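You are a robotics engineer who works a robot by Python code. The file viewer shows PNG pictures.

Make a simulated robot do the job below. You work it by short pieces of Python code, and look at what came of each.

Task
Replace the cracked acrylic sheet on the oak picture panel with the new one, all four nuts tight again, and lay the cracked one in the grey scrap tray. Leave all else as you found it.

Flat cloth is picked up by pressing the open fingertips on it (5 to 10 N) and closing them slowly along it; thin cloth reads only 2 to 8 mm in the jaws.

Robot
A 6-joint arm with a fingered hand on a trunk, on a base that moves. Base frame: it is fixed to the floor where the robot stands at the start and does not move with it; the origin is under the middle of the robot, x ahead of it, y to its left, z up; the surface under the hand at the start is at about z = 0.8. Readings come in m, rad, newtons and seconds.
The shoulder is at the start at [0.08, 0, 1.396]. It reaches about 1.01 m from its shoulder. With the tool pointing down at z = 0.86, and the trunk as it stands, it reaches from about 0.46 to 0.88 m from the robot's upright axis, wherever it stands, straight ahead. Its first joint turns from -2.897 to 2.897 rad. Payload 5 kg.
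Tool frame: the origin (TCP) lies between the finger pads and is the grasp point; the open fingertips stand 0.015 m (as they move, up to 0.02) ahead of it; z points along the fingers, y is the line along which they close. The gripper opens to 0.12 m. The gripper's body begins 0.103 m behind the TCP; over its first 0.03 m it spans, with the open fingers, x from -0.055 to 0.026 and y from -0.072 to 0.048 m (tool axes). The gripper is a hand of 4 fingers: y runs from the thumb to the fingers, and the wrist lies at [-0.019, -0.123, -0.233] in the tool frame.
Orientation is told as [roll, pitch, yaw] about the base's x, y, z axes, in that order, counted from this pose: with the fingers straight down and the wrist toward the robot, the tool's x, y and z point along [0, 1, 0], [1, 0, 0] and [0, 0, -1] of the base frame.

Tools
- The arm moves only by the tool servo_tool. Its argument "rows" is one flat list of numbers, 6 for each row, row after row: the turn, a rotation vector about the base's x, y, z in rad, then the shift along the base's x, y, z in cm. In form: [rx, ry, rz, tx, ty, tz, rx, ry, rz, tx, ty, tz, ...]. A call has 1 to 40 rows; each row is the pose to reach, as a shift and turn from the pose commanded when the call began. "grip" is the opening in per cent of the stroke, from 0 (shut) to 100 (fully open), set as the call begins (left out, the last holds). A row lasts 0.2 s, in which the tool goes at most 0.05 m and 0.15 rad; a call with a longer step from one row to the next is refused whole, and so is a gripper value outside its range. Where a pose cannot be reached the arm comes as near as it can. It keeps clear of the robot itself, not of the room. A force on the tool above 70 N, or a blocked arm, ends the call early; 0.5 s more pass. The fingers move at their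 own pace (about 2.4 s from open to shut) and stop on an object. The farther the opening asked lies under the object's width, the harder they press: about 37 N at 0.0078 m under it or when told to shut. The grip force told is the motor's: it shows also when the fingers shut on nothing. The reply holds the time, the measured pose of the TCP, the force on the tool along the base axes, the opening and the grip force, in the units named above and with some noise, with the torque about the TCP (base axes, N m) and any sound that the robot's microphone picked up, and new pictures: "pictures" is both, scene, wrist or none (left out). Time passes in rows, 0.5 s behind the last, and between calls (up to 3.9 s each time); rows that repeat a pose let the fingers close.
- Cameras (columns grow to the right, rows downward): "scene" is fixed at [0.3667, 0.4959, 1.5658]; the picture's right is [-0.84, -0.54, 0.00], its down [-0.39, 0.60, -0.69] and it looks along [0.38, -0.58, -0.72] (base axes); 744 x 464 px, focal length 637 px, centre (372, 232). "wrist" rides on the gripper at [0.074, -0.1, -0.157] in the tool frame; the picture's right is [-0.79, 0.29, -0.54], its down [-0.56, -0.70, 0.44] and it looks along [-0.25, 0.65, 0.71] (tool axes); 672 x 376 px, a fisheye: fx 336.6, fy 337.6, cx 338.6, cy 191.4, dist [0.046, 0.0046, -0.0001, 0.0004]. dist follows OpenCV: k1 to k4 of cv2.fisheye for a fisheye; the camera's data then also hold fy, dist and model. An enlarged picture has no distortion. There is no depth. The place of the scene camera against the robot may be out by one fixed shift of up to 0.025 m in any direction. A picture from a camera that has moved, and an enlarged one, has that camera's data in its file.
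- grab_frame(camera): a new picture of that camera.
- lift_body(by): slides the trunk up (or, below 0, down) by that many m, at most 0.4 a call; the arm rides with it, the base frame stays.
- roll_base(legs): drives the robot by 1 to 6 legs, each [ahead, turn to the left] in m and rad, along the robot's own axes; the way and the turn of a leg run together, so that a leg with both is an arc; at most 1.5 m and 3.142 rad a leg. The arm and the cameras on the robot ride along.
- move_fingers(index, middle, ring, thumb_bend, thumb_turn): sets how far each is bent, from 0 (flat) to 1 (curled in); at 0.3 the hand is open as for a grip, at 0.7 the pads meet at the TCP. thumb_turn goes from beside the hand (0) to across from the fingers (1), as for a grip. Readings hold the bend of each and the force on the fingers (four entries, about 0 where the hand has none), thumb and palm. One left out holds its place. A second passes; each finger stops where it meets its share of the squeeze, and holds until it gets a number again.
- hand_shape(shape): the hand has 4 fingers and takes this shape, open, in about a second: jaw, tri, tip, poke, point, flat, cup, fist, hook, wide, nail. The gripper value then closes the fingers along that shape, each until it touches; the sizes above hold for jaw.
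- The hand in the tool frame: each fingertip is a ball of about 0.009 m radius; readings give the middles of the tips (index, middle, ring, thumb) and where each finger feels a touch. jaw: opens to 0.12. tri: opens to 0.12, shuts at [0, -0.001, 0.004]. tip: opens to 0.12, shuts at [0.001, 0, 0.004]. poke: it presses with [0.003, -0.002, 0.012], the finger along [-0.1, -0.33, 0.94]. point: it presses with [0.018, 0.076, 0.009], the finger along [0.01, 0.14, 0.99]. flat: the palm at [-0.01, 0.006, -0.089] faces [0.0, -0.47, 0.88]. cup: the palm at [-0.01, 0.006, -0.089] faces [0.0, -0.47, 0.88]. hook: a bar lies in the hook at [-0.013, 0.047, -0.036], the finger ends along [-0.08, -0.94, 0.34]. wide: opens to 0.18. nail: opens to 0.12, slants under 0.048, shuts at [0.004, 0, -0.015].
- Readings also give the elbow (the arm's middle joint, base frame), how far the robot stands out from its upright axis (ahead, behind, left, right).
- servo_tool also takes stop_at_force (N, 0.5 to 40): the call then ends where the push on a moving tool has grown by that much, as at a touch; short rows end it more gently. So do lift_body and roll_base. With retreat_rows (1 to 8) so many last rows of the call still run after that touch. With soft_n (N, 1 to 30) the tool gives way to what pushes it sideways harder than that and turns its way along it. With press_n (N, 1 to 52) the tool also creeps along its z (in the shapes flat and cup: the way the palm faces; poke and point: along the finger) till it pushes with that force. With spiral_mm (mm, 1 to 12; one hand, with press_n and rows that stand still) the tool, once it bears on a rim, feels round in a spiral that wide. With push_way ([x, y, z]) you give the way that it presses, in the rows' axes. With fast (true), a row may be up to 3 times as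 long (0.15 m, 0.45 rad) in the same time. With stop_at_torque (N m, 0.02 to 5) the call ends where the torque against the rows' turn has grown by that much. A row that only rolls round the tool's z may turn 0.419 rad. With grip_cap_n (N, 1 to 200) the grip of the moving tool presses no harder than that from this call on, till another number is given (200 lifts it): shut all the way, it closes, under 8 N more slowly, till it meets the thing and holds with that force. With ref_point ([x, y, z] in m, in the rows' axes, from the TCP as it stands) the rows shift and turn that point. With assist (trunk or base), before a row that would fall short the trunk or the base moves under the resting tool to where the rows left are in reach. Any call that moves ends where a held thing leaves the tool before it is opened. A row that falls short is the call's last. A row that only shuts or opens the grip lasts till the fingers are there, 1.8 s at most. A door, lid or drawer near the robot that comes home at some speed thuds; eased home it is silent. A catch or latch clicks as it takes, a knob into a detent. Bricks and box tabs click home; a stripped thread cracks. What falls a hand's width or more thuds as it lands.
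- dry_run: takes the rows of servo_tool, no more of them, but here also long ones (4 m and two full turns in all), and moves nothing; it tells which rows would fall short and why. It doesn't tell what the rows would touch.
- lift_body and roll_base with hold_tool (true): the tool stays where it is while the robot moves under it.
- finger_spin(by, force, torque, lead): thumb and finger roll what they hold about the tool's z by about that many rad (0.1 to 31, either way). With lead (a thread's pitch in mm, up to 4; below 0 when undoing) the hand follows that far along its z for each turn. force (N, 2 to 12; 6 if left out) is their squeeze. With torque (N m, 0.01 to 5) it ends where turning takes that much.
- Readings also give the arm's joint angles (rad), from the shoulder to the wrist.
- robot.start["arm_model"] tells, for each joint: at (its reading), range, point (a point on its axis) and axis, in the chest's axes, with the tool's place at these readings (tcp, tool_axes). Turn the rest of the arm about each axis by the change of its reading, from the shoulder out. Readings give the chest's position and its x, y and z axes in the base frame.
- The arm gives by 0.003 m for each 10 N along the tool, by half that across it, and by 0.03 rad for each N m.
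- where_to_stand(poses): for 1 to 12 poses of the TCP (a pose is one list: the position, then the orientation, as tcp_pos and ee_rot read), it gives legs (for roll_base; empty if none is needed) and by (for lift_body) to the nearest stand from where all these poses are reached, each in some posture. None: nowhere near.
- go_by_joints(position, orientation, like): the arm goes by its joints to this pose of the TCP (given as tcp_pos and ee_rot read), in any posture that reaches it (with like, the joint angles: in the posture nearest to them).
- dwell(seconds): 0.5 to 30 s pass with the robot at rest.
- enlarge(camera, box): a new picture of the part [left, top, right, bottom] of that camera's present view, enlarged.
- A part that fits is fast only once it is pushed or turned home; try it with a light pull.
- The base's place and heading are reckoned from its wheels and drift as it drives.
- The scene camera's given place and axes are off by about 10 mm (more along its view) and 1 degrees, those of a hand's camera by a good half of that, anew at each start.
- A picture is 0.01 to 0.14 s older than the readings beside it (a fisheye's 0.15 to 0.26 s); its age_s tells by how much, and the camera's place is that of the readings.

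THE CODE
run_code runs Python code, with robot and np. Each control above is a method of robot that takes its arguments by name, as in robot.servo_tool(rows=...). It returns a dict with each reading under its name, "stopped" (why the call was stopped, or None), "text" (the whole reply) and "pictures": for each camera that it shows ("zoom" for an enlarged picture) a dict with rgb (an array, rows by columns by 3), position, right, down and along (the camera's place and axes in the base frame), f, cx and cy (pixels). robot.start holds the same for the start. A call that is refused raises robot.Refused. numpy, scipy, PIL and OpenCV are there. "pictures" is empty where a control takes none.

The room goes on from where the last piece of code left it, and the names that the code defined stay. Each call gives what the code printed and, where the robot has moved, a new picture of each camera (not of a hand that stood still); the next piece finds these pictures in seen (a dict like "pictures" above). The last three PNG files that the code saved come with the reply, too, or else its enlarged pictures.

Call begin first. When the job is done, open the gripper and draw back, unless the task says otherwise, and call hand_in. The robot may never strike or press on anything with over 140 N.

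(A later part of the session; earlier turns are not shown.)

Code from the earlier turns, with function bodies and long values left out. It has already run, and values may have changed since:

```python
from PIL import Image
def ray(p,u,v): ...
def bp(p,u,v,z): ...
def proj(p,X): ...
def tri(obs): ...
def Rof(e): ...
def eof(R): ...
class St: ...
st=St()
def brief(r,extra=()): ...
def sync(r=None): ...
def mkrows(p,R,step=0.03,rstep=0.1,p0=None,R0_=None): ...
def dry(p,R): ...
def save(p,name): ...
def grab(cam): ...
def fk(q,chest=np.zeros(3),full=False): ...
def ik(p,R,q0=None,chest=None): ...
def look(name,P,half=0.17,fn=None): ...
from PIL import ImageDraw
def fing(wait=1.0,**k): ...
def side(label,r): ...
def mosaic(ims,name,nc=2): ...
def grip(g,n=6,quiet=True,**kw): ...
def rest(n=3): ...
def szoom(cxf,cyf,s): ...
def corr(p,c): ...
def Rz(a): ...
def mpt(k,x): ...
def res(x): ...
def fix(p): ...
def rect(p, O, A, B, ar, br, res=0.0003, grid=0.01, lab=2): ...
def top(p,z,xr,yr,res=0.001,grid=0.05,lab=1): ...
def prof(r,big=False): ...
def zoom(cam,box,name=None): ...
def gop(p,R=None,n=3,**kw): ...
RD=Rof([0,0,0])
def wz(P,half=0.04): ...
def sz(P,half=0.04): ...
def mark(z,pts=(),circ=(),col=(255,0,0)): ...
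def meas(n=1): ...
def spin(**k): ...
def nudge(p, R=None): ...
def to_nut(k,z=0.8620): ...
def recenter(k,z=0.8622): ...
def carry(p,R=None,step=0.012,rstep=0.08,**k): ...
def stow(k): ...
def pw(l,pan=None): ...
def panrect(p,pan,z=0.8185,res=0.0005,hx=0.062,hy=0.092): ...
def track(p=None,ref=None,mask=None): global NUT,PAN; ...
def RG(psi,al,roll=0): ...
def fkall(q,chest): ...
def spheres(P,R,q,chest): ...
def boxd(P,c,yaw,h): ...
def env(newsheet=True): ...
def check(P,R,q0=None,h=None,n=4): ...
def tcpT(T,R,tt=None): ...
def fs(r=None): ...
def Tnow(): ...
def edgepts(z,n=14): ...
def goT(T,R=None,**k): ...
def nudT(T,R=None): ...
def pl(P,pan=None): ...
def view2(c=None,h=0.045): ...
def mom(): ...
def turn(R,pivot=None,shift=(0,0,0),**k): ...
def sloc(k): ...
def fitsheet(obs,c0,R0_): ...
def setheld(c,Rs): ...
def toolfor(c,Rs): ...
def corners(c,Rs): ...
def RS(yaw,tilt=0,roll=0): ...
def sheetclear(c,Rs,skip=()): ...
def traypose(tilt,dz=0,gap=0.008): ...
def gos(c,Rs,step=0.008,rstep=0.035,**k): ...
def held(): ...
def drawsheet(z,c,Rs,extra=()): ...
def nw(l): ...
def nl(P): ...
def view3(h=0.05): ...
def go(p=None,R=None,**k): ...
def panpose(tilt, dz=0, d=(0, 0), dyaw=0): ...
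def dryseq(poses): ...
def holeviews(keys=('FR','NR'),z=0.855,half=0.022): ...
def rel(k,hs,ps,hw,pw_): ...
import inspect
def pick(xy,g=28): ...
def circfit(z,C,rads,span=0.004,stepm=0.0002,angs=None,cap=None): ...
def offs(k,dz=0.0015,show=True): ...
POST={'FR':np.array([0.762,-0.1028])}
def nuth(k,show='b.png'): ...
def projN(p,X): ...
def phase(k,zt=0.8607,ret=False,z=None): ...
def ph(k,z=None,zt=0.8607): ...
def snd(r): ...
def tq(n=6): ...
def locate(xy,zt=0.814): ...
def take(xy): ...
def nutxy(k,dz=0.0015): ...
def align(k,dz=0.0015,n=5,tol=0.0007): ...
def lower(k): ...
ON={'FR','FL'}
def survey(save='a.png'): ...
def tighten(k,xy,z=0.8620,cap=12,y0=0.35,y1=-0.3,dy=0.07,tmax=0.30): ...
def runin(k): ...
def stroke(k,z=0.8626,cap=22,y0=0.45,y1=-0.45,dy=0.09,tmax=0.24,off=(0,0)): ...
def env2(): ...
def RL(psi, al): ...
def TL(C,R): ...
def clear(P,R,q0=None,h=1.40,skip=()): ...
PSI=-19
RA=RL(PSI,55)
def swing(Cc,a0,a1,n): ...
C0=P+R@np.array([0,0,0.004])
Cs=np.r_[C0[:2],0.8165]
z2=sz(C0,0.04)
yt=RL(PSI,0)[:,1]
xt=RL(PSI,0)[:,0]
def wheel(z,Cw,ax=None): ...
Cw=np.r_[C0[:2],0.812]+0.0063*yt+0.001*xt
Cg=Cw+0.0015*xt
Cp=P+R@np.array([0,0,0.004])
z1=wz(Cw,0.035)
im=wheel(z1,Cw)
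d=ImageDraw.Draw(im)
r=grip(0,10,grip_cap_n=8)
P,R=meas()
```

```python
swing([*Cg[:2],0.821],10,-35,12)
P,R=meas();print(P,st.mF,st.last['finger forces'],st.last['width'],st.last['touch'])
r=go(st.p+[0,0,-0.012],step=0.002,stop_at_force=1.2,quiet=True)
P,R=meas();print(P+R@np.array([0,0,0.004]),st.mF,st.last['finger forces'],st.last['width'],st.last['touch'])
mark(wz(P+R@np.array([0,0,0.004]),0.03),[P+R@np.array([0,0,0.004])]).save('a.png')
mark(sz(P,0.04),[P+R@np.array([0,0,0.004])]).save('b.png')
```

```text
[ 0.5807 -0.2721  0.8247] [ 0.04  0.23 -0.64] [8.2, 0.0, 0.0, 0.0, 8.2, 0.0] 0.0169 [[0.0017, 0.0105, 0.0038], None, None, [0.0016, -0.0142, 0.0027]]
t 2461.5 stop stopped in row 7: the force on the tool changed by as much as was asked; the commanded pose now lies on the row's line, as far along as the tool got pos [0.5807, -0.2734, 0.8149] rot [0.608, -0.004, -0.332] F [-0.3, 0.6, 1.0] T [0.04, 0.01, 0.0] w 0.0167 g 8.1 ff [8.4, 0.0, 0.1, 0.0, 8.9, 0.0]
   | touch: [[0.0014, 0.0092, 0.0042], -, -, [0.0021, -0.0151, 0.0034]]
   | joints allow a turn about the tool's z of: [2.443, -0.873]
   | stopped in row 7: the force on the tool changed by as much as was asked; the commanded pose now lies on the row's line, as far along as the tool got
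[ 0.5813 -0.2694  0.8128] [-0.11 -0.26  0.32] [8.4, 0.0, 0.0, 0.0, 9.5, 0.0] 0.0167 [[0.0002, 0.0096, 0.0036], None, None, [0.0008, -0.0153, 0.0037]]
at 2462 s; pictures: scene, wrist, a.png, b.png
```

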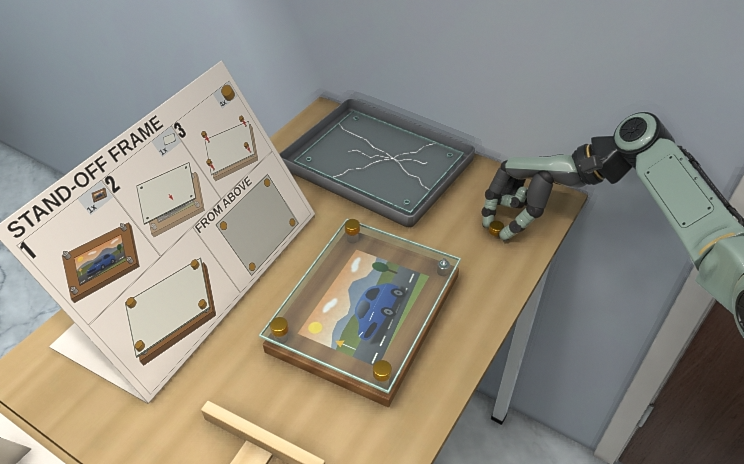

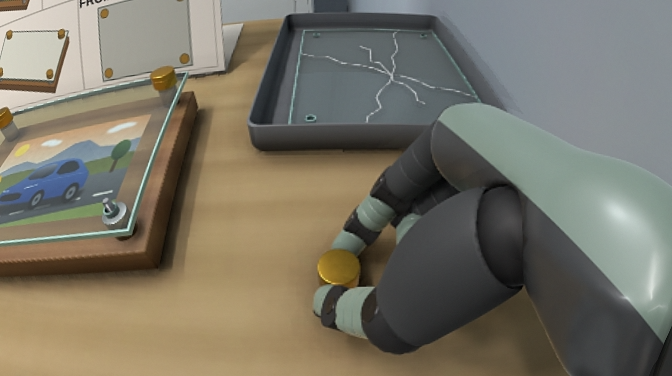

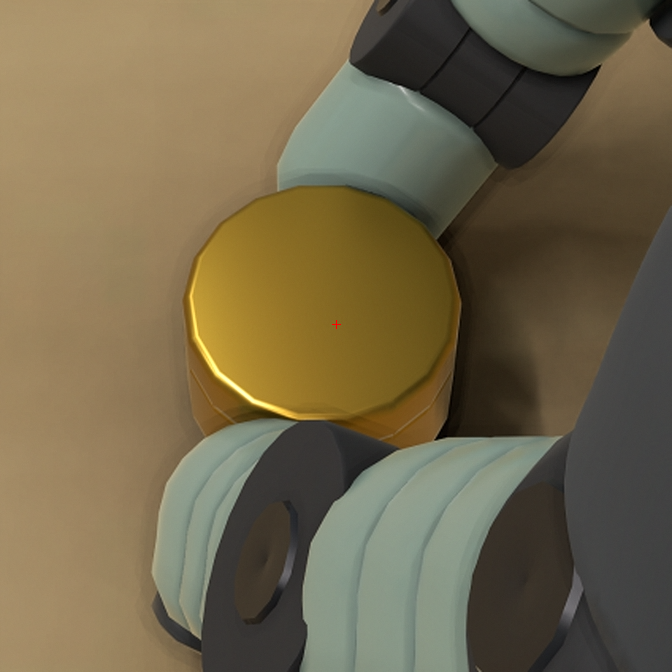

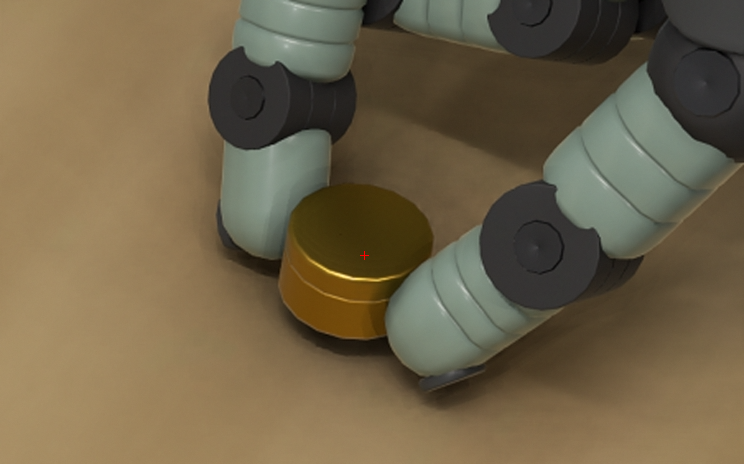

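```python
r=grip(33,8);snd(r)
go(st.p+[0,0,0.03],step=0.005,quiet=True)
Cn=Cg[:2]
go(np.r_[Cn,0.85],RD,rstep=0.1,quiet=True)
a,b=locate(Cn)
mark(wz(np.r_[a,0.81],0.04),[],[(np.r_[a,0.814],0.012)]).save('a.png')
survey('b.png')
```

```text
wrist [ 0.5836 -0.2709  0.814 ] 5.8509083 scene [ 0.5824 -0.2677  0.814 ] 5.1086416
panel [ 0.676  -0.0061  0.1065] moved [ 0.     -0.     -0.0001] cc 0.9952957510186464
FL [0.7436 0.112 ] [-0.0003  0.0002] 6.0550857
FR [ 0.7672 -0.1067] [-0.0001  0.0003] 6.2217407
NL [0.5842 0.095 ] [-0.0006  0.0002] 6.3743763
NR [ 0.608  -0.1234] [-0.0002  0.0006] 5.95317
at 2468 s; pictures: scene, wrist, a.png, b.png
```

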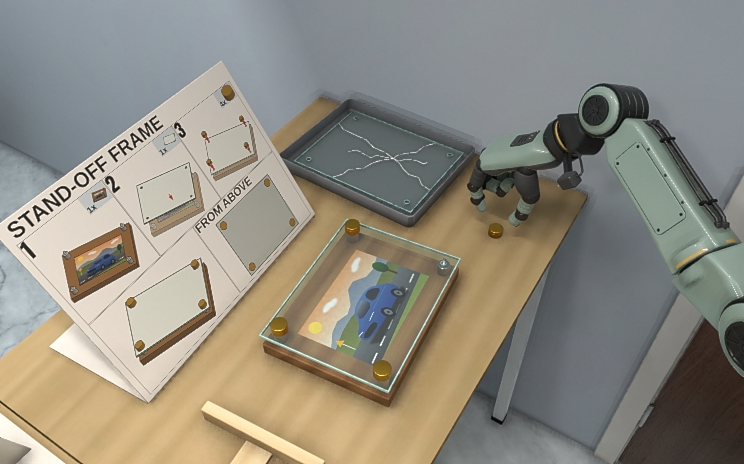

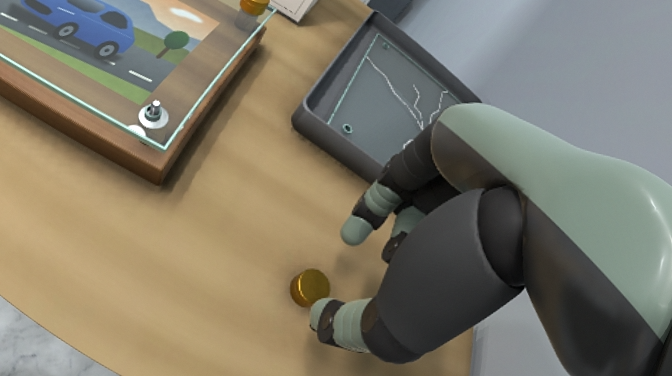

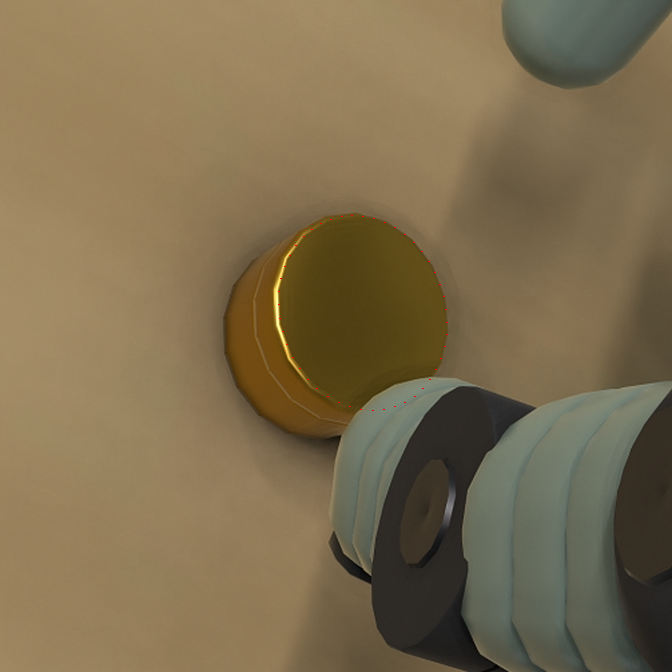

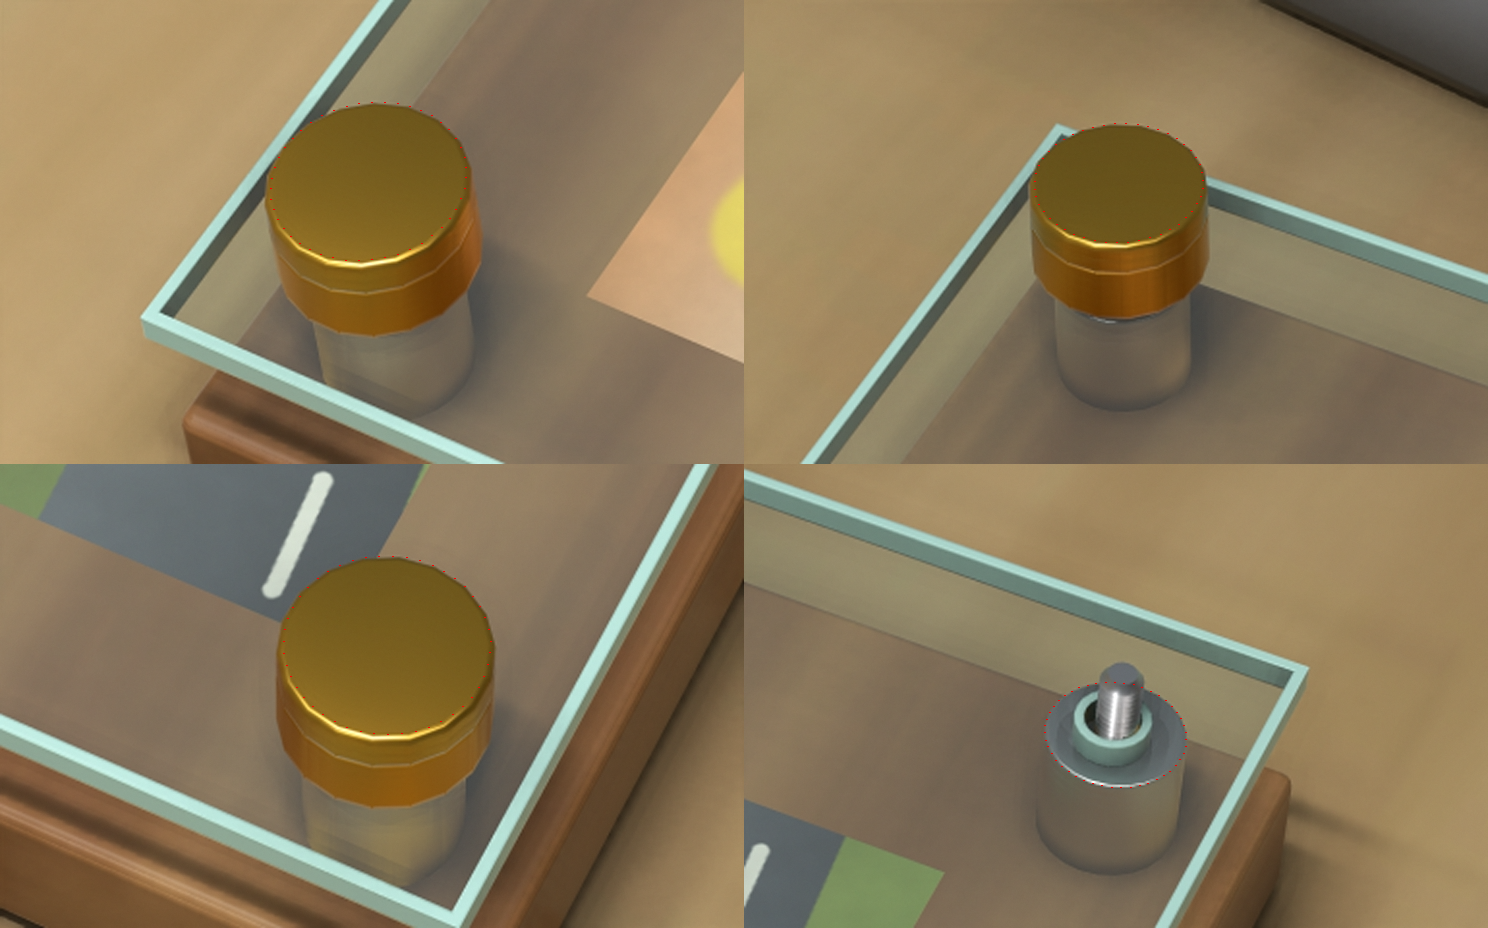

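```python
xy=np.array([0.5828,-0.2688])
go(np.r_[xy,0.835],RD,step=0.008,quiet=True,grip=30)
a,b=locate(xy);xy=(a+b)/2
pick(xy)
r=grip(0,10,grip_cap_n=8);snd(r)
carry(st.p+[0,0,0.012],step=0.003)
P,R=meas();print(P,st.mF,st.last['finger forces'],st.last['width'],st.last['touch'])
assert st.last['width']>0.016 and st.last['finger forces'][0]>4
carry(st.p+[0,0,0.02],step=0.005);carry(np.r_[xy,0.887],RD)
k='NR';carry(np.r_[POST[k],0.887])
nudge(np.r_[POST[k]+[-0.001,-0.0005],0.879],RD)
o=offs(k)
```

```text
wrist [ 0.5818 -0.2696  0.814 ] 4.993459 scene [ 0.5824 -0.2678  0.814 ] 5.0887814
t 2472.7 stop stopped in row 6: the force on the tool changed by as much as was asked; the commanded pose now lies on the row's line, as far along as the tool got pos [0.5839, -0.2702, 0.8168] rot [-0.001, 0.001, 0.004] F [0.9, -0.2, -0.3] T [0.02, -0.01, 0.02] w 0.0339 g 0.0 ff [0.4, 0.0, 0.0, 0.0, 0.0, 0.0]
   | touch: [[0.0046, 0.0275, 0.0159], -, -, -]
   | joints allow a turn about the tool's z of: [2.967, -1.571]
   | stopped in row 6: the force on the tool changed by as much as was asked; the commanded pose now lies on the row's line, as far along as the tool got
touch [ 0.584  -0.2702  0.8169] [0.22 0.03 0.8 ]
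[ 0.5832 -0.2694  0.8287] [-0.22 -0.07 -0.66] [7.1, 0.0, 0.0, 0.1, 7.2, 0.0] 0.0199 [[0.002, 0.0111, 0.0049], None, None, [0.0025, -0.0144, 0.0041]]
w nut [ 0.6084 -0.1222] 6.0 post [ 0.6086 -0.126 ] 4.3 off mm [-0.1769  3.7685]
s nut [ 0.6078 -0.12  ] 5.9 post [ 0.608  -0.1234] 4.3 off mm [-0.1769  3.3685]
tcp [ 0.6078 -0.1228  0.8794] cmd [ 0.607  -0.1239  0.879 ] F [-0.05 -0.2  -0.77]
at 2485 s; pictures: scene, wrist, a.png, b.png
```

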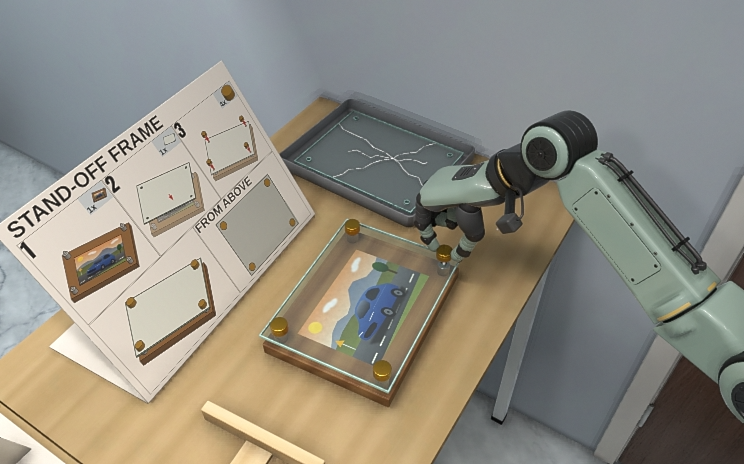

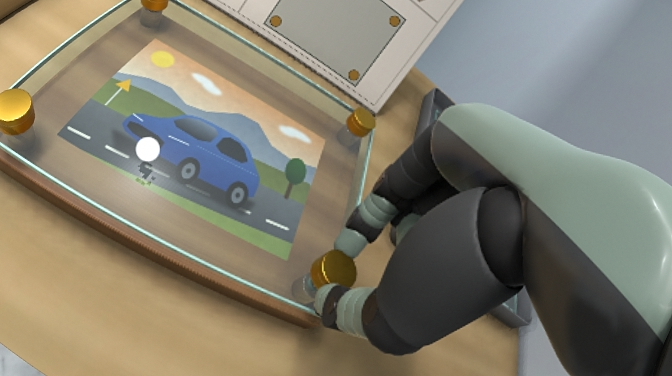

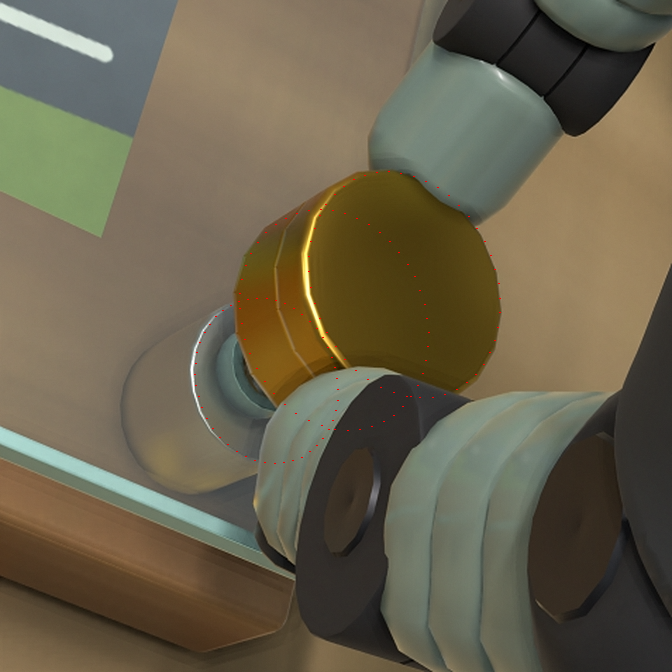

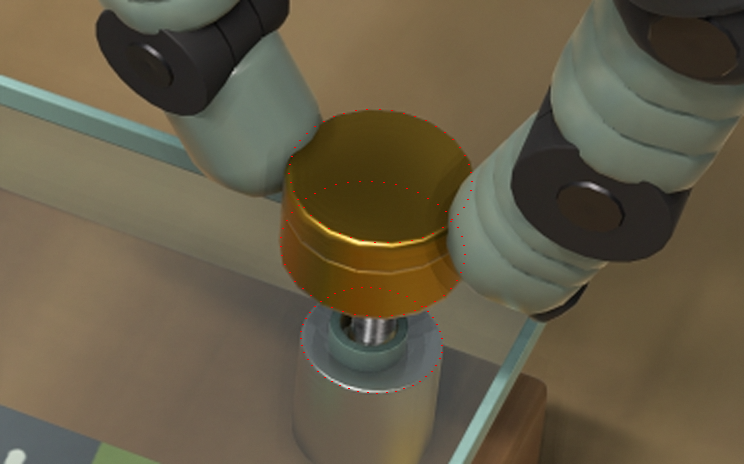

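```python
go(st.p+[0,-0.002,-0.003],step=0.002,quiet=True,hold=1)
align('NR',dz=0.0022)
lower('NR')
```

```text
off [0.4231 0.3685] [ 0.6078 -0.1254  0.8755]
t 2488.6 stop stopped in row 7: the force on the tool changed by as much as was asked; the commanded pose now lies on the row's line, as far along as the tool got pos [0.6072, -0.1265, 0.8665] rot [-0.002, 0.002, -0.004] F [0.7, 0.5, -1.6] T [0.01, -0.03, -0.04] w 0.0217 g 7.8 ff [7.2, 0.0, 0.0, 0.0, 6.7, 0.0]
   | touch: [[0.0017, 0.0113, 0.0044], -, -, [0.0007, -0.0145, 0.0028]]
   | joints allow a turn about the tool's z of: [1.92, -1.745]
   | stopped in row 7: the force on the tool changed by as much as was asked; the commanded pose now lies on the row's line, as far along as the tool got
off [-0.2769  0.0685] [ 0.6073 -0.1265  0.8665] [ 0.32 -0.24 -1.59] [7.0, 0.1, 0.0, 0.1, 6.9, 0.1] [[0.002, 0.0109, 0.0057], None, None, [0.001, -0.014, 0.003]]
NR nut top 0.8648 lateral -0.0 mm; post seen at [ 0.6082 -0.124 ] scores 5.6 6.1
at 2489 s; pictures: scene, wrist, b.png
```

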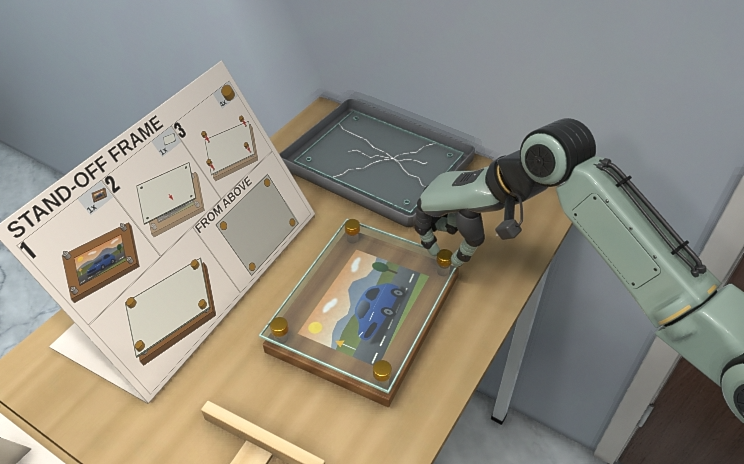

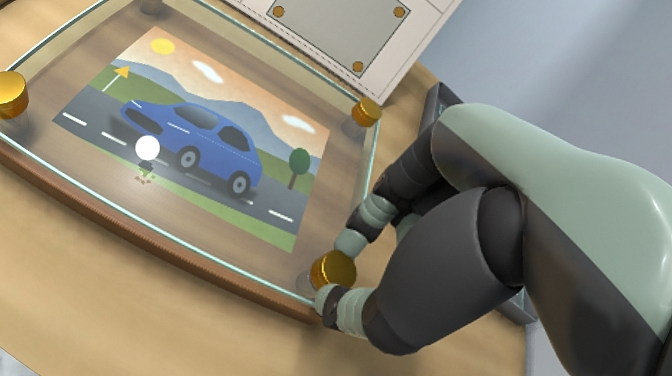

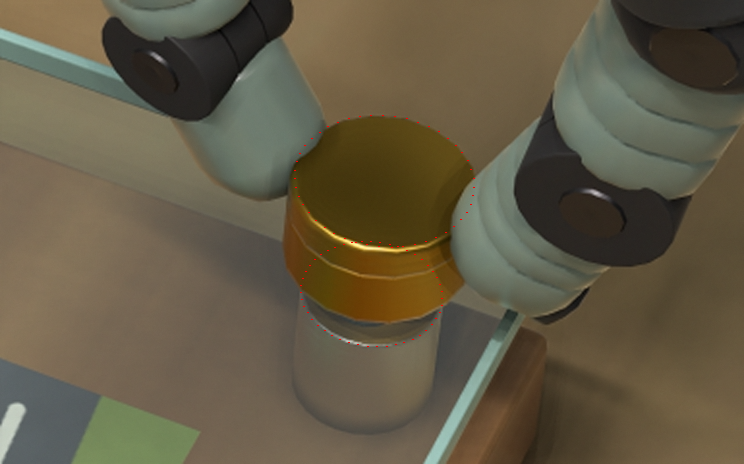

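```python
r=grip(28,5);snd(r)
nudge(np.r_[POST['NR']+[-0.0006,-0.0008],0.8645],RD);P,R=meas();print(P,st.mF);st.p,st.R=P,R
nuth('NR',None)
h=runin('NR')
```

```text
[ 0.6073 -0.1237  0.8637] [ 0.18 -0.12 -0.14]
NR nut top 0.8648 lateral -0.0 mm; post seen at [ 0.6082 -0.124 ] scores 5.7 6.1
t 2515.9 stop None pos [0.6074, -0.1232, 0.8627] rot [-0.002, 0.002, -0.004] F [-0.2, 0.2, -1.0] T [-0.04, 0.02, 0.04] w 0.021 g 0.0 ff [0.1, 0.1, 0.1, 0.1, 0.0, 0.0]
   | mean force: [-0.32, -0.18, 0.16]
   | fingertips: [[0.0078, 0.0204, 0.0054], [-0.0112, -0.0031, -0.0604], [-0.0318, -0.007, -0.0693], [-0.0075, -0.0232, 0.0043]]
   | fingers rolled: 6.336
   | strokes: 10
NR nut top 0.8633 lateral -0.1 mm; post seen at [ 0.6079 -0.124 ] scores 5.4 6.0
[ 0.6074 -0.1235  0.8624] [-0.06  0.02  0.24]
t 2540.7 stop None pos [0.6077, -0.1235, 0.8629] rot [0.001, -0.004, 0.003] F [-0.1, -0.6, -0.1] T [-0.02, -0.02, 0.0] w 0.025 g 0.1 ff [0.0, 0.0, 0.1, 0.0, 0.0, 0.1]
   | mean force: [0.15, -0.28, 0.01]
   | fingertips: [[0.0083, 0.021, 0.0051], [-0.0117, -0.0032, -0.0603], [-0.0328, -0.0069, -0.0692], [-0.0082, -0.0231, 0.003]]
   | fingers rolled: 6.353
   | strokes: 10
NR nut top 0.8618 lateral -0.1 mm; post seen at [ 0.6076 -0.1241] scores 5.4 5.2
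at 2541 s; pictures: scene, wrist, b.png
```

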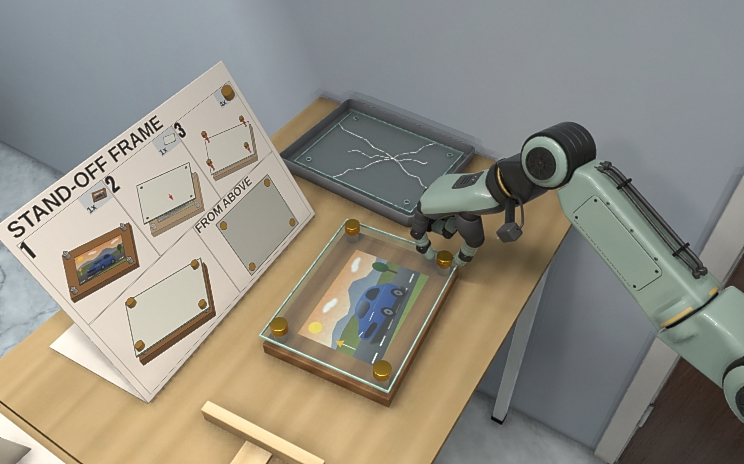

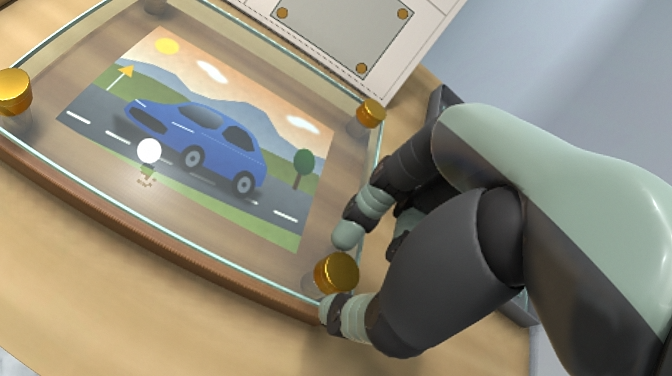

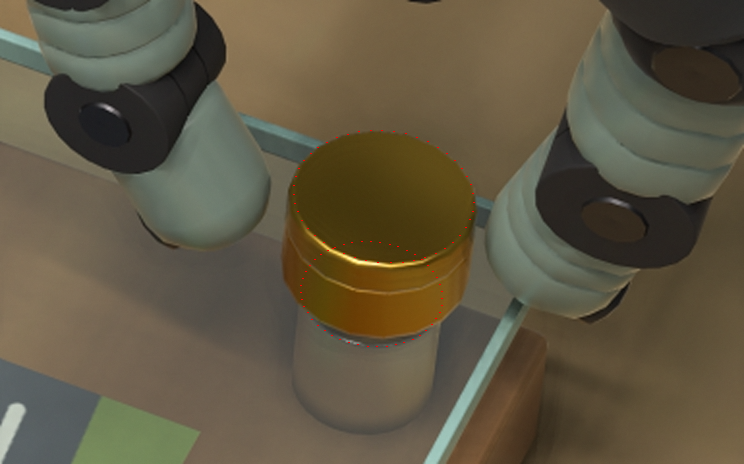

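```python
r=spin(by=4.4,force=4);h=nuth('NR')
go(st.p+[0,0,0.035],RD,step=0.006,quiet=True,grip=30)
r=robot.hand_shape(shape='tri');st.last=r;grip(30,8)
go(np.r_[POST['NR'],0.87],RD,step=0.01,quiet=True)
for y in (0.45,-0.45):
    q,e,m,L=clear(np.r_[POST['NR'],0.8626],Rz(y)@RD);print(y,e,m,L[:4])
for i in range(4):
    a,t=stroke('NR',off=np.array([-0.001,-0.0004]),cap=24,tmax=0.25)
    if t>0.1: break
recenter('NR',z=0.8645);nuth('NR')
```

```text
t 2557.4 stop None pos [0.6077, -0.1235, 0.8628] rot [0.001, -0.004, 0.003] F [-0.3, 0.6, 0.0] T [-0.01, 0.0, -0.01] w 0.0253 g 0.0 ff [0.1, 0.0, 0.1, 0.1, 0.0, 0.0]
   | mean force: [-0.77, -0.29, 0.23]
   | fingertips: [[0.007, 0.0215, 0.0055], [-0.0121, -0.0029, -0.0559], [-0.033, -0.0077, -0.0654], [-0.0057, -0.0245, 0.0036]]
   | fingers rolled: 4.363
   | strokes: 7
NR nut top 0.8608 lateral -0.1 mm; post seen at [ 0.608 -0.124] scores 5.4 5.1
0.45 1.7782202789945724e-14 0.5207315230061285 [(20, 'thIP', 'postNR'), (29, 'thIP', 'sheet'), (50, 'thIP', 'panel'), (55, 'thMCP', 'postNR')]
-0.45 9.919188614477182e-13 0.6721561782942636 [(21, 'thIP', 'postNR'), (28, 'thIP', 'sheet'), (49, 'thIP', 'panel'), (55, 'thMCP', 'postNR')]
at [ 0.6066 -0.1247  0.8626] closed [12.8, 10.5, 0.1, 0.1, 22.7, 0.0] 0.013 [-1.8  0.1  0.1]
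  hand -0.09 nut -0.04 (1.1) Tz 0.007 F [-1.   0.7  0.2] ff 12.8 10.6 22.1
  hand -0.18 nut -0.13 (0.9) Tz -0.007 F [-1.1  0.2 -0.5] ff 12.6 10.8 22.1
  hand -0.27 nut -0.22 (1.1) Tz 0.050 F [-1.4  0.4 -1.8] ff 12.3 10.5 21.8
  hand -0.36 nut -0.33 (0.8) Tz 0.010 F [-0.4 -0.9 -1.9] ff 13.8 11.7 22.5
  hand -0.45 nut -0.42 (0.8) Tz 0.023 F [-0.3 -0.5 -0.4] ff 14.2 12.3 22.7
  hand -0.54 nut -0.50 (0.9) Tz 0.053 F [ 0.  -0.2 -0.9] ff 15.9 13.4 23.0
  hand -0.63 nut -0.59 (0.9) Tz 0.037 F [ 0.3  1.1 -2.3] ff 15.5 13.0 22.5
  hand -0.72 nut -0.68 (0.9) Tz 0.053 F [ 0.8  2.  -2.5] ff 16.5 12.7 21.8
  hand -0.81 nut -0.71 (0.9) Tz 0.060 F [-0.7  1.4 -2.3] ff 15.1 13.6 23.0
  hand -0.90 nut -0.80 (1.0) Tz 0.040 F [-1.1  0.3 -0.2] ff 12.0 11.5 21.7
stroke: nut turned -0.80, peak 0.060
at [ 0.6089 -0.1241  0.8638] closed [9.1, 7.5, 0.1, 0.1, 15.2, 0.0] 0.0132 [ 0.5 -0.5  0.9]
  hand -0.09 nut -0.04 (0.5) Tz 0.100 F [ 0.1 -0.4  0.8] ff 13.9 9.6 21.7
  hand -0.18 nut -0.10 (0.5) Tz 0.117 F [-0.4  0.2  1.2] ff 14.4 9.6 21.7
  hand -0.27 nut -0.13 (0.8) Tz 0.120 F [-2.5 -0.6  2.4] ff 14.2 9.3 23.6
  hand -0.35 nut -0.21 (0.8) Tz 0.147 F [-0.4 -0.3  2.2] ff 18.0 12.4 22.9
  hand -0.45 nut -0.32 (0.8) Tz 0.143 F [-0.3  0.5  0.6] ff 17.7 11.9 22.4
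  hand -0.54 nut -0.38 (0.8) Tz 0.153 F [-0.8  0.7  0.5] ff 17.2 11.6 22.9
  hand -0.63 nut -0.45 (0.9) Tz 0.177 F [-0.3  0.5  0.4] ff 17.4 12.4 22.7
  hand -0.72 nut -0.46 (0.8) Tz 0.133 F [-3.5  1.4  3.4] ff 20.1 13.6 34.2
  hand -0.81 nut -0.47 (0.5) Tz 0.017 F [0.1 0.8 8.2] ff 12.5 10.2 25.2
stroke: nut turned -0.47, peak 0.177
at [ 0.6091 -0.1244  0.8654] [0.46 0.19 0.05]
NR nut top 0.8601 lateral 0.7 mm; post seen at [ 0.6084 -0.1232] scores 5.4 5.1
at 2622 s; pictures: scene, wrist, b.png
```

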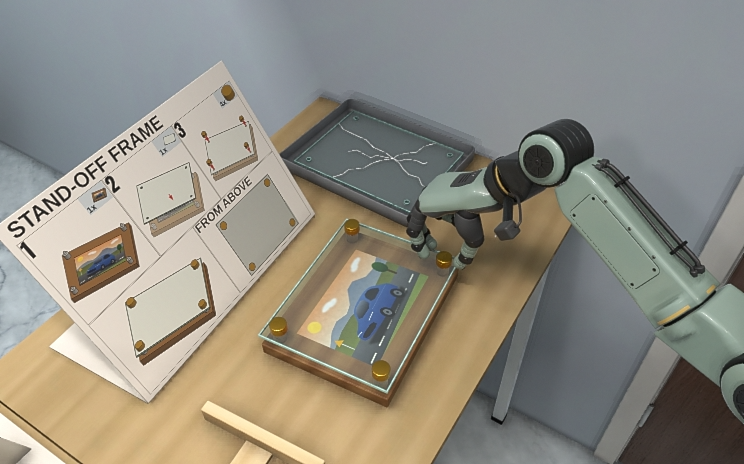

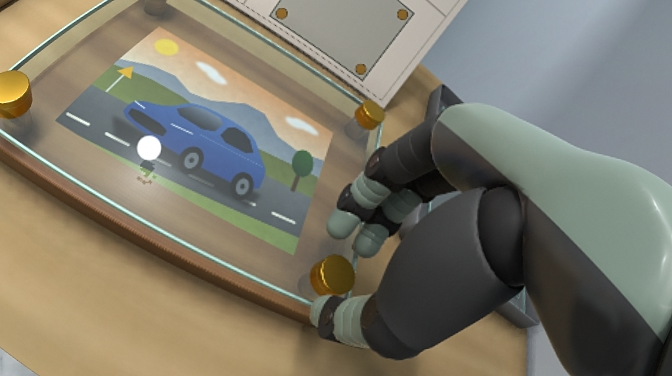

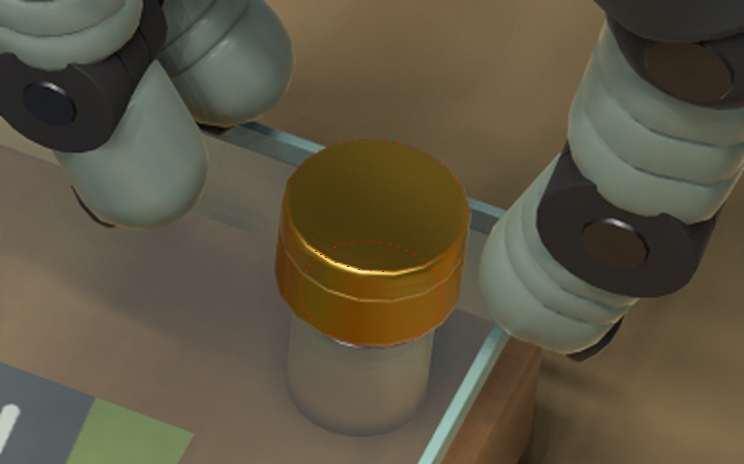

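```python
def renut(k):
    b=circfit(sz(np.r_[POST[k],0.855],0.022),np.r_[POST[k],0.8607],[0.0117],span=0.003,stepm=0.0001);print(k,b[1][:2],b[1][:2]-POST[k],b[0]);POST[k]=b[1][:2]
ON.add('NR');renut('NR')
src=inspect.getsource(stroke).replace("    P,R=meas();pa=ph(k)\n","    P,R=meas()\n    for _ in range(3):\n        if P[2]<z+0.0003: break\n        go(st.p-[0,0,max(0.0006,0.7*(P[2]-z))],quiet=True,hold=1);P,R=meas()\n    pa=ph(k)\n").replace("np.linalg.norm(F[:2])>4 or","np.linalg.norm(F)>4 or")
exec(src)
for i in range(2):
    a,t=stroke('NR',z=0.8623,off=np.array([-0.001,-0.0004]),y0=0.35,y1=-0.35,dy=0.07,tmax=0.25,cap=24)
    if t>0.24: break
recenter('NR',z=0.8645);nuth('NR')
```

```text
NR [ 0.6083 -0.1227] [0.0003 0.0007] 5.3756638
at [ 0.6074 -0.1227  0.8618] closed [9.3, 6.0, 0.0, 0.0, 14.3, 0.1] 0.0142 [-0.   1.2  0. ]
  hand -0.07 nut 0.01 (0.7) Tz 0.020 F [-1.7  2.3  0.2] ff 15.4 9.9 20.8
  hand -0.13 nut -0.01 (1.0) Tz 0.043 F [-0.4  0.7 -0.1] ff 12.3 7.8 15.1
  hand -0.20 nut 0.00 (0.8) Tz 0.093 F [ 1.   1.7 -0.1] ff 19.2 12.1 20.9
  hand -0.27 nut -0.05 (1.0) Tz 0.167 F [0.4 1.9 0.1] ff 19.1 11.2 21.9
  hand -0.35 nut -0.14 (0.5) Tz 0.003 F [1.  5.  0.4] ff 9.5 15.1 21.8
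stroke: nut turned 0.00, peak 0.167
at [ 0.6079 -0.1227  0.8625] closed [9.3, 13.4, 0.1, 0.1, 22.2, 0.1] 0.0136 [-3.   2.1 -0.1]
  hand -0.07 nut -0.01 (0.6) Tz 0.057 F [-1.2  1.3  0.1] ff 8.5 13.0 19.7
  hand -0.13 nut -0.04 (0.3) Tz 0.107 F [ 1.5  2.  -0. ] ff 9.9 15.8 18.7
  hand -0.20 nut 0.01 (0.2) Tz 0.127 F [0.8 2.8 0. ] ff 7.1 15.9 17.6
  hand -0.28 nut 0.02 (0.4) Tz 0.117 F [-1.   2.9  0.1] ff 6.3 18.7 20.7
  hand -0.34 nut -0.07 (0.2) Tz 0.137 F [-0.3  4.1  0.1] ff 3.7 16.3 18.8
stroke: nut turned -0.08, peak 0.137
at [ 0.6089 -0.1246  0.8633] [-0.02  0.17  0.03]
NR nut top 0.8648 lateral 0.2 mm; post seen at [ 0.6088 -0.1247] scores 5.2 2.3
at 2665 s; pictures: scene, wrist, b.png
```

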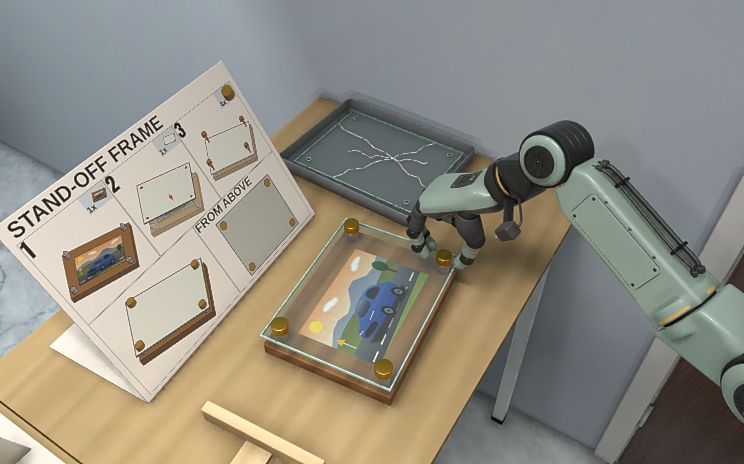

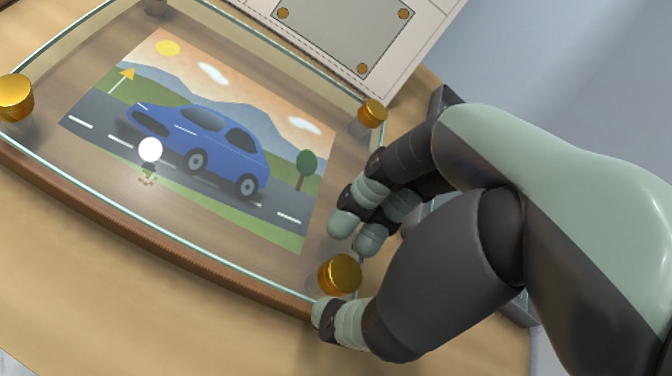

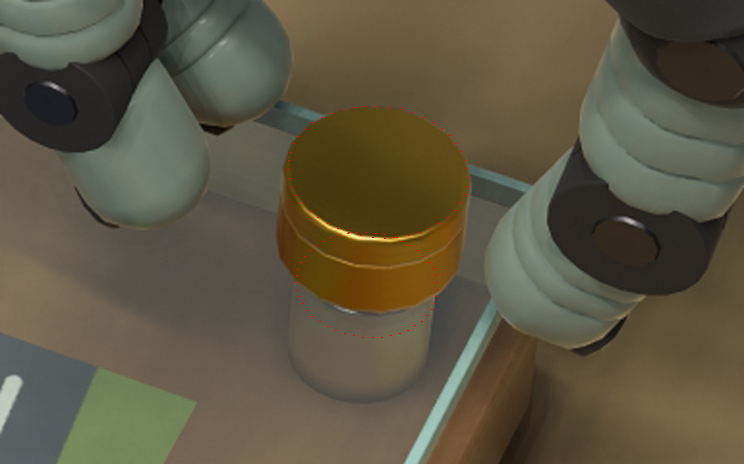

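```python
go(st.p+[0,0,0.03],step=0.006,quiet=True,grip=30)
go([0.62,-0.25,0.90],RD,quiet=True)
survey('a.png')
def stroke2(k,z=0.8623,cap=25,y0=0.3,y1=-0.4,dy=0.05,tmax=0.25,off=(-0.001,0)):
    xy=POST[k]+off;grip(30,2);R0=Rz(y0)@RD
    go(np.r_[xy,z+0.003],R0,rstep=0.12,quiet=True);nudge(np.r_[xy,z],R0);P,R=meas()
    for _ in range(3):
        if P[2]<z+0.0004: break
        go(st.p-[0,0,max(0.0006,0.7*(P[2]-z))],quiet=True,hold=1);P,R=meas()
    pa=ph(k)
    r=grip(0,8,grip_cap_n=cap);snd(r)
    def ease(n=3):
        T,F=tq(2)
        for _ in range(n):
            if np.linalg.norm(F[:2])<1.2: break
            go(st.p+np.r_[F[:2]*0.00022,0],quiet=True);T,F=tq(2)
        return T,F
    T,F=ease();print('at',P,'closed',st.last['finger forces'],st.last['width'],F.round(1),st.last['touch'])
    last=pa[0];tot=0;per=2*np.pi/18;Tm=0
    for yaw in np.arange(y0-dy,y1-1e-6,-dy):
        r=go(st.p,Rz(yaw)@RD,quiet=True);snd(r);T0=r['wrist_torque'][2];T,F=ease();p=ph(k)
        if p[1]>0.5: tot+=(p[0]-last+per/2)%per-per/2;last=p[0]
        t=(2*T[2]+T0)/3;Tm=max(Tm,t);ff=st.last['finger forces'];tp=np.array(st.last['fingertips'])
        print('  hand %.2f nut %.2f (%.1f) Tz %.3f'%(st.last['ee_rot'][2]-y0,tot,p[1],t),'F',F.round(1),'ff',ff[0],ff[1],ff[4],'tipx',tp[[0,1,3],0],'z',st.last['tcp_pos'][2])
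        if t>tmax or np.linalg.norm(F)>3.5 or (Tm>0.15 and t<Tm-0.07): break
    go(st.p,Rz(yaw+0.05)@RD,quiet=True)
    r=grip(30,5);snd(r);p=ph(k);tot+=(p[0]-last+per/2)%per-per/2
    go(st.p+[0,0,0.002],quiet=True)
    print('stroke: nut turned %.2f, peak %.3f'%(tot,Tm));return tot,Tm
go(np.r_[POST['NR'],0.90],RD,quiet=True);go(np.r_[POST['NR'],0.87],RD,step=0.01,quiet=True)
a,t=stroke2('NR')
recenter('NR',z=0.8645);renut('NR');nuth('NR')
```

```text
panel [ 0.6767 -0.008   0.1186] moved [ 0.0007 -0.0019  0.0121] cc 0.9955790587426498
FL [0.7428 0.111 ] [-0.0003  0.0003] 5.983704
FR [ 0.7691 -0.1074] [-0.0001  0.0004] 6.199048
NL [0.5837 0.092 ] [-0.0006  0.0002] 6.397872
NR [ 0.6101 -0.1261] [-0.0002  0.0006] 6.447584
at [ 0.6103 -0.1262  0.862 ] closed [14.9, 13.2, 0.1, 0.0, 24.1, 0.0] 0.0135 [-0.7  1.  -0.1] [[0.007, 0.0093, 0.0052], [-0.0089, 0.0084, 0.0035], None, [-0.0004, -0.0145, 0.0024]]
  hand -0.05 nut 0.01 (0.8) Tz 0.027 F [-0.5  0.4  0.4] ff 14.8 13.6 24.1 tipx [ 0.0109 -0.012  -0.0003] z 0.8627
  hand -0.10 nut 0.00 (0.8) Tz 0.080 F [-0.6  0.4 -0.2] ff 14.7 13.6 24.0 tipx [ 0.0109 -0.012  -0.001 ] z 0.8627
  hand -0.14 nut -0.01 (0.9) Tz 0.073 F [-0.7  0.8  0.2] ff 15.4 12.7 23.1 tipx [ 0.0109 -0.012  -0.0024] z 0.8626
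  hand -0.20 nut -0.03 (1.1) Tz 0.137 F [ 0.2 -0.2  0.4] ff 16.3 15.8 24.3 tipx [ 0.0109 -0.0105 -0.0024] z 0.8626
  hand -0.24 nut -0.04 (1.0) Tz 0.193 F [-0.1  0.1  0.1] ff 17.0 14.8 24.1 tipx [ 0.0109 -0.0105 -0.0008] z 0.8626
  hand -0.29 nut -0.08 (1.1) Tz 0.217 F [-0.6  0.5  0.1] ff 17.4 13.7 23.8 tipx [ 0.0108 -0.0108 -0.0002] z 0.8626
t 2697.2 stop stopped in row 1: the held thing left the tool; the commanded pose is now the measured one pos [0.6136, -0.1253, 0.8625] rot [-0.001, 0.002, -0.05] F [1.3, -0.8, -0.1] T [-0.01, -0.02, -0.01] w 0.0002 g 25.2 ff [0.0, 0.1, 0.0, 0.1, 0.0, 0.0]
   | joints allow a turn about the tool's z of: [1.92, -1.92]
   | stopped in row 1: the held thing left the tool; the commanded pose is now the measured one
  hand -0.35 nut -0.08 (0.2) Tz 0.027 F [ 2.1 -0.8 -0.2] ff 0.0 0.0 0.1 tipx [ 0.0112 -0.0119  0.0025] z 0.8625
stroke: nut turned -0.12, peak 0.217
at [ 0.6103 -0.1267  0.868 ] [9.66 7.96 9.49]
NR [ 0.6083 -0.1257] [-0.0018  0.0004] 2.412479
NR nut top 0.8608 lateral -0.2 mm; post seen at [ 0.6064 -0.1266] scores 2.5 1.1
at 2705 s; pictures: scene, wrist, a.png, b.png
```

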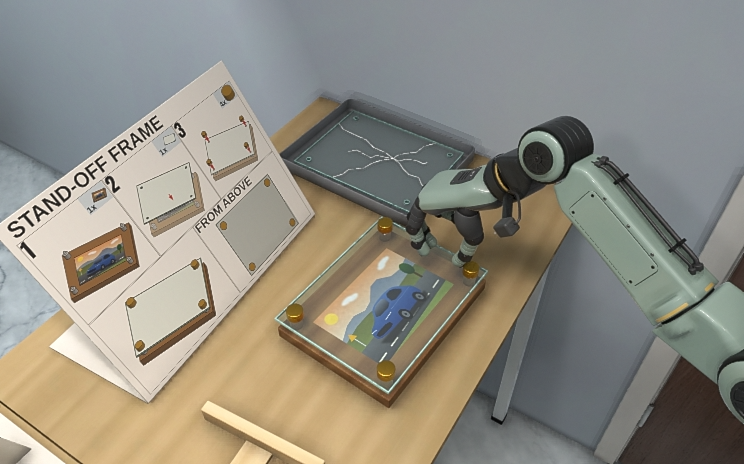

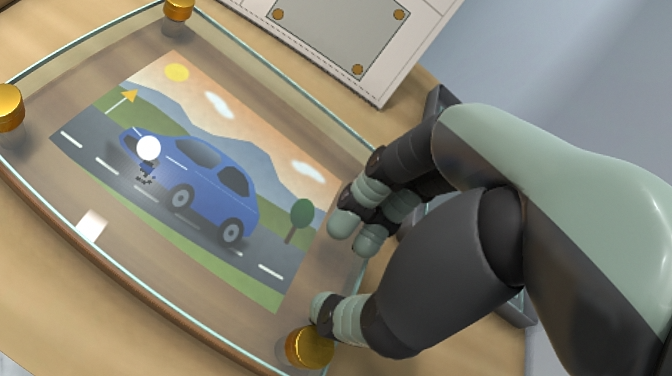

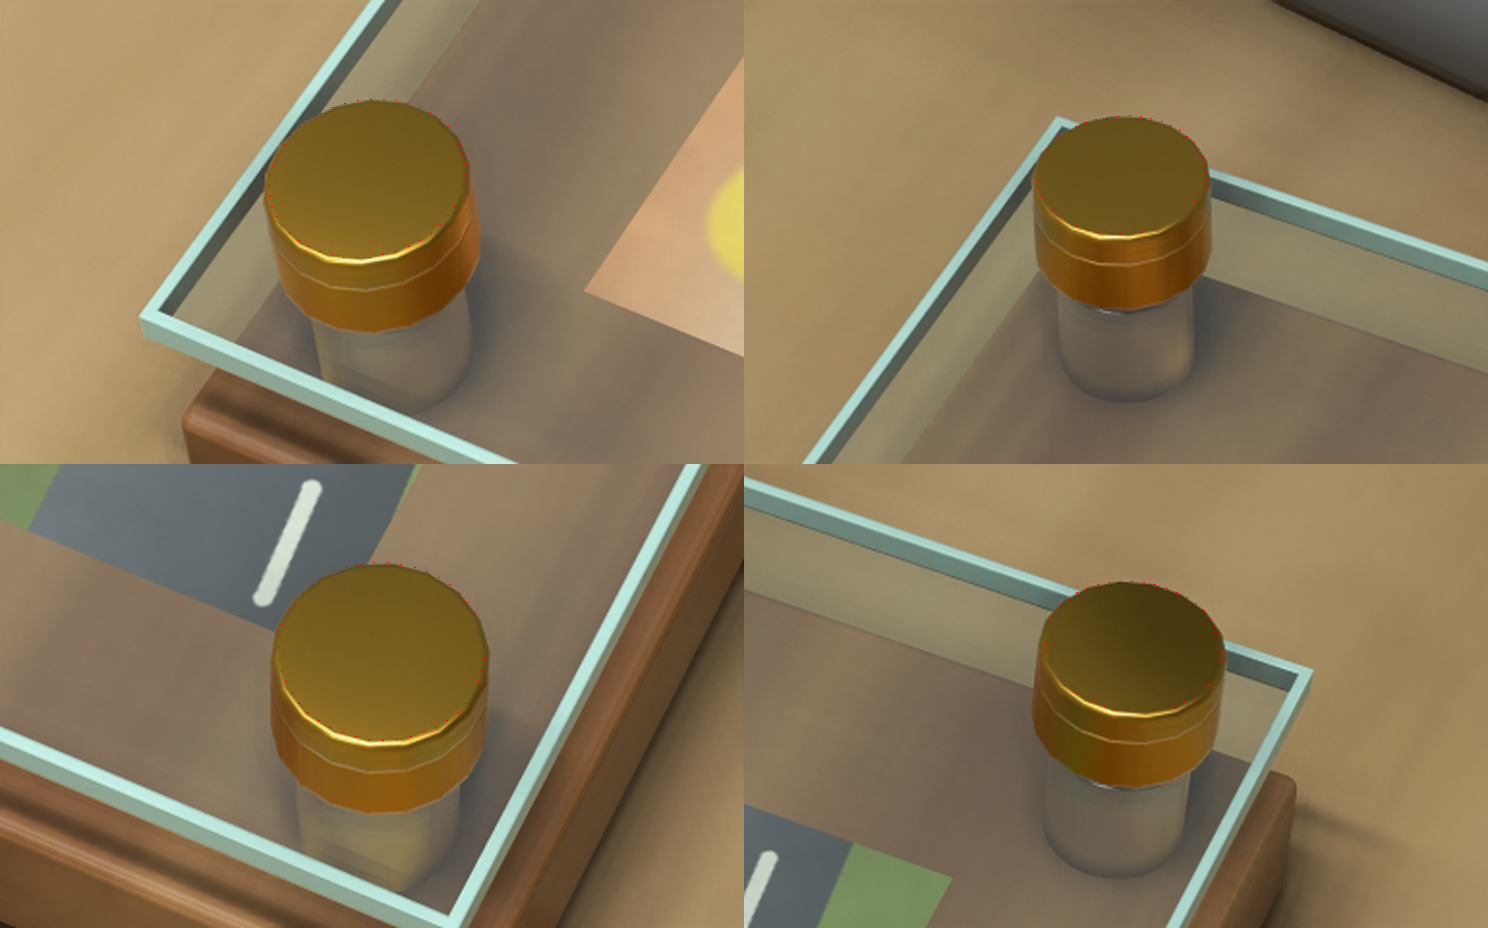

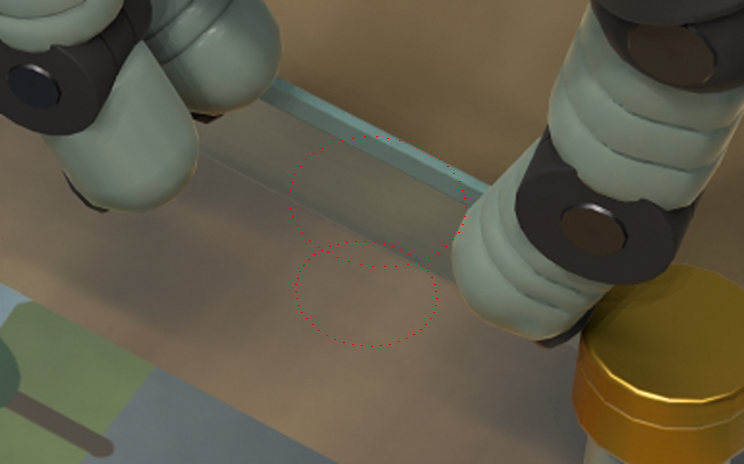

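```python
sync()
go(st.p+[0.003,0.002,0.003],step=0.003,quiet=True);P,R=meas();print(P,st.mF,st.last.get('touch'))
go(st.p+[0.002,0.001,0.03],step=0.006,quiet=True);P,R=meas();print(P,st.mF)
go([0.62,-0.27,0.92],RD,quiet=True)
s=fix(grab('scene'))
pts={k:bp(s,*uv,0.8607) for k,uv in dict(FL=(295,310),FR=(385,224),NL=(386,369),NR=(470,269)).items()};print(pts)
c=np.mean(list(pts.values()),0);v=(pts['FL']+pts['FR']-pts['NL']-pts['NR']);PAN=np.array([c[0],c[1],np.arctan2(v[1],v[0])]);print(PAN)
survey('a.png')
```

```text
[ 0.6129 -0.1231  0.87  ] [8.88 6.57 4.16] [None, None, None, [-0.0024, -0.0386, 0.0092]]
[ 0.6111 -0.1256  0.8952] [-0.23  0.33  0.18]
{'FL': array([0.739 , 0.0809, 0.8607]), 'FR': array([ 0.7225, -0.1344,  0.8607]), 'NL': array([0.5791, 0.0942, 0.8607]), 'NR': array([ 0.5642, -0.1209,  0.8607])}
[ 0.6512 -0.0201 -0.0839]
panel [ 0.6521 -0.0236 -0.0762] moved [ 0.0009 -0.0035  0.0077] cc 0.9926504227692452
FL [0.7394 0.08  ] [-0.0008  0.    ] 6.256749
FR [ 0.7228 -0.1392] [-0.0007  0.0002] 5.5384407
NL [0.5795 0.0922] [-0.0012  0.    ] 6.436724
NR [ 0.5632 -0.1269] [-0.0008  0.0003] 6.5794353
at 2710 s; pictures: scene, wrist, a.png
```

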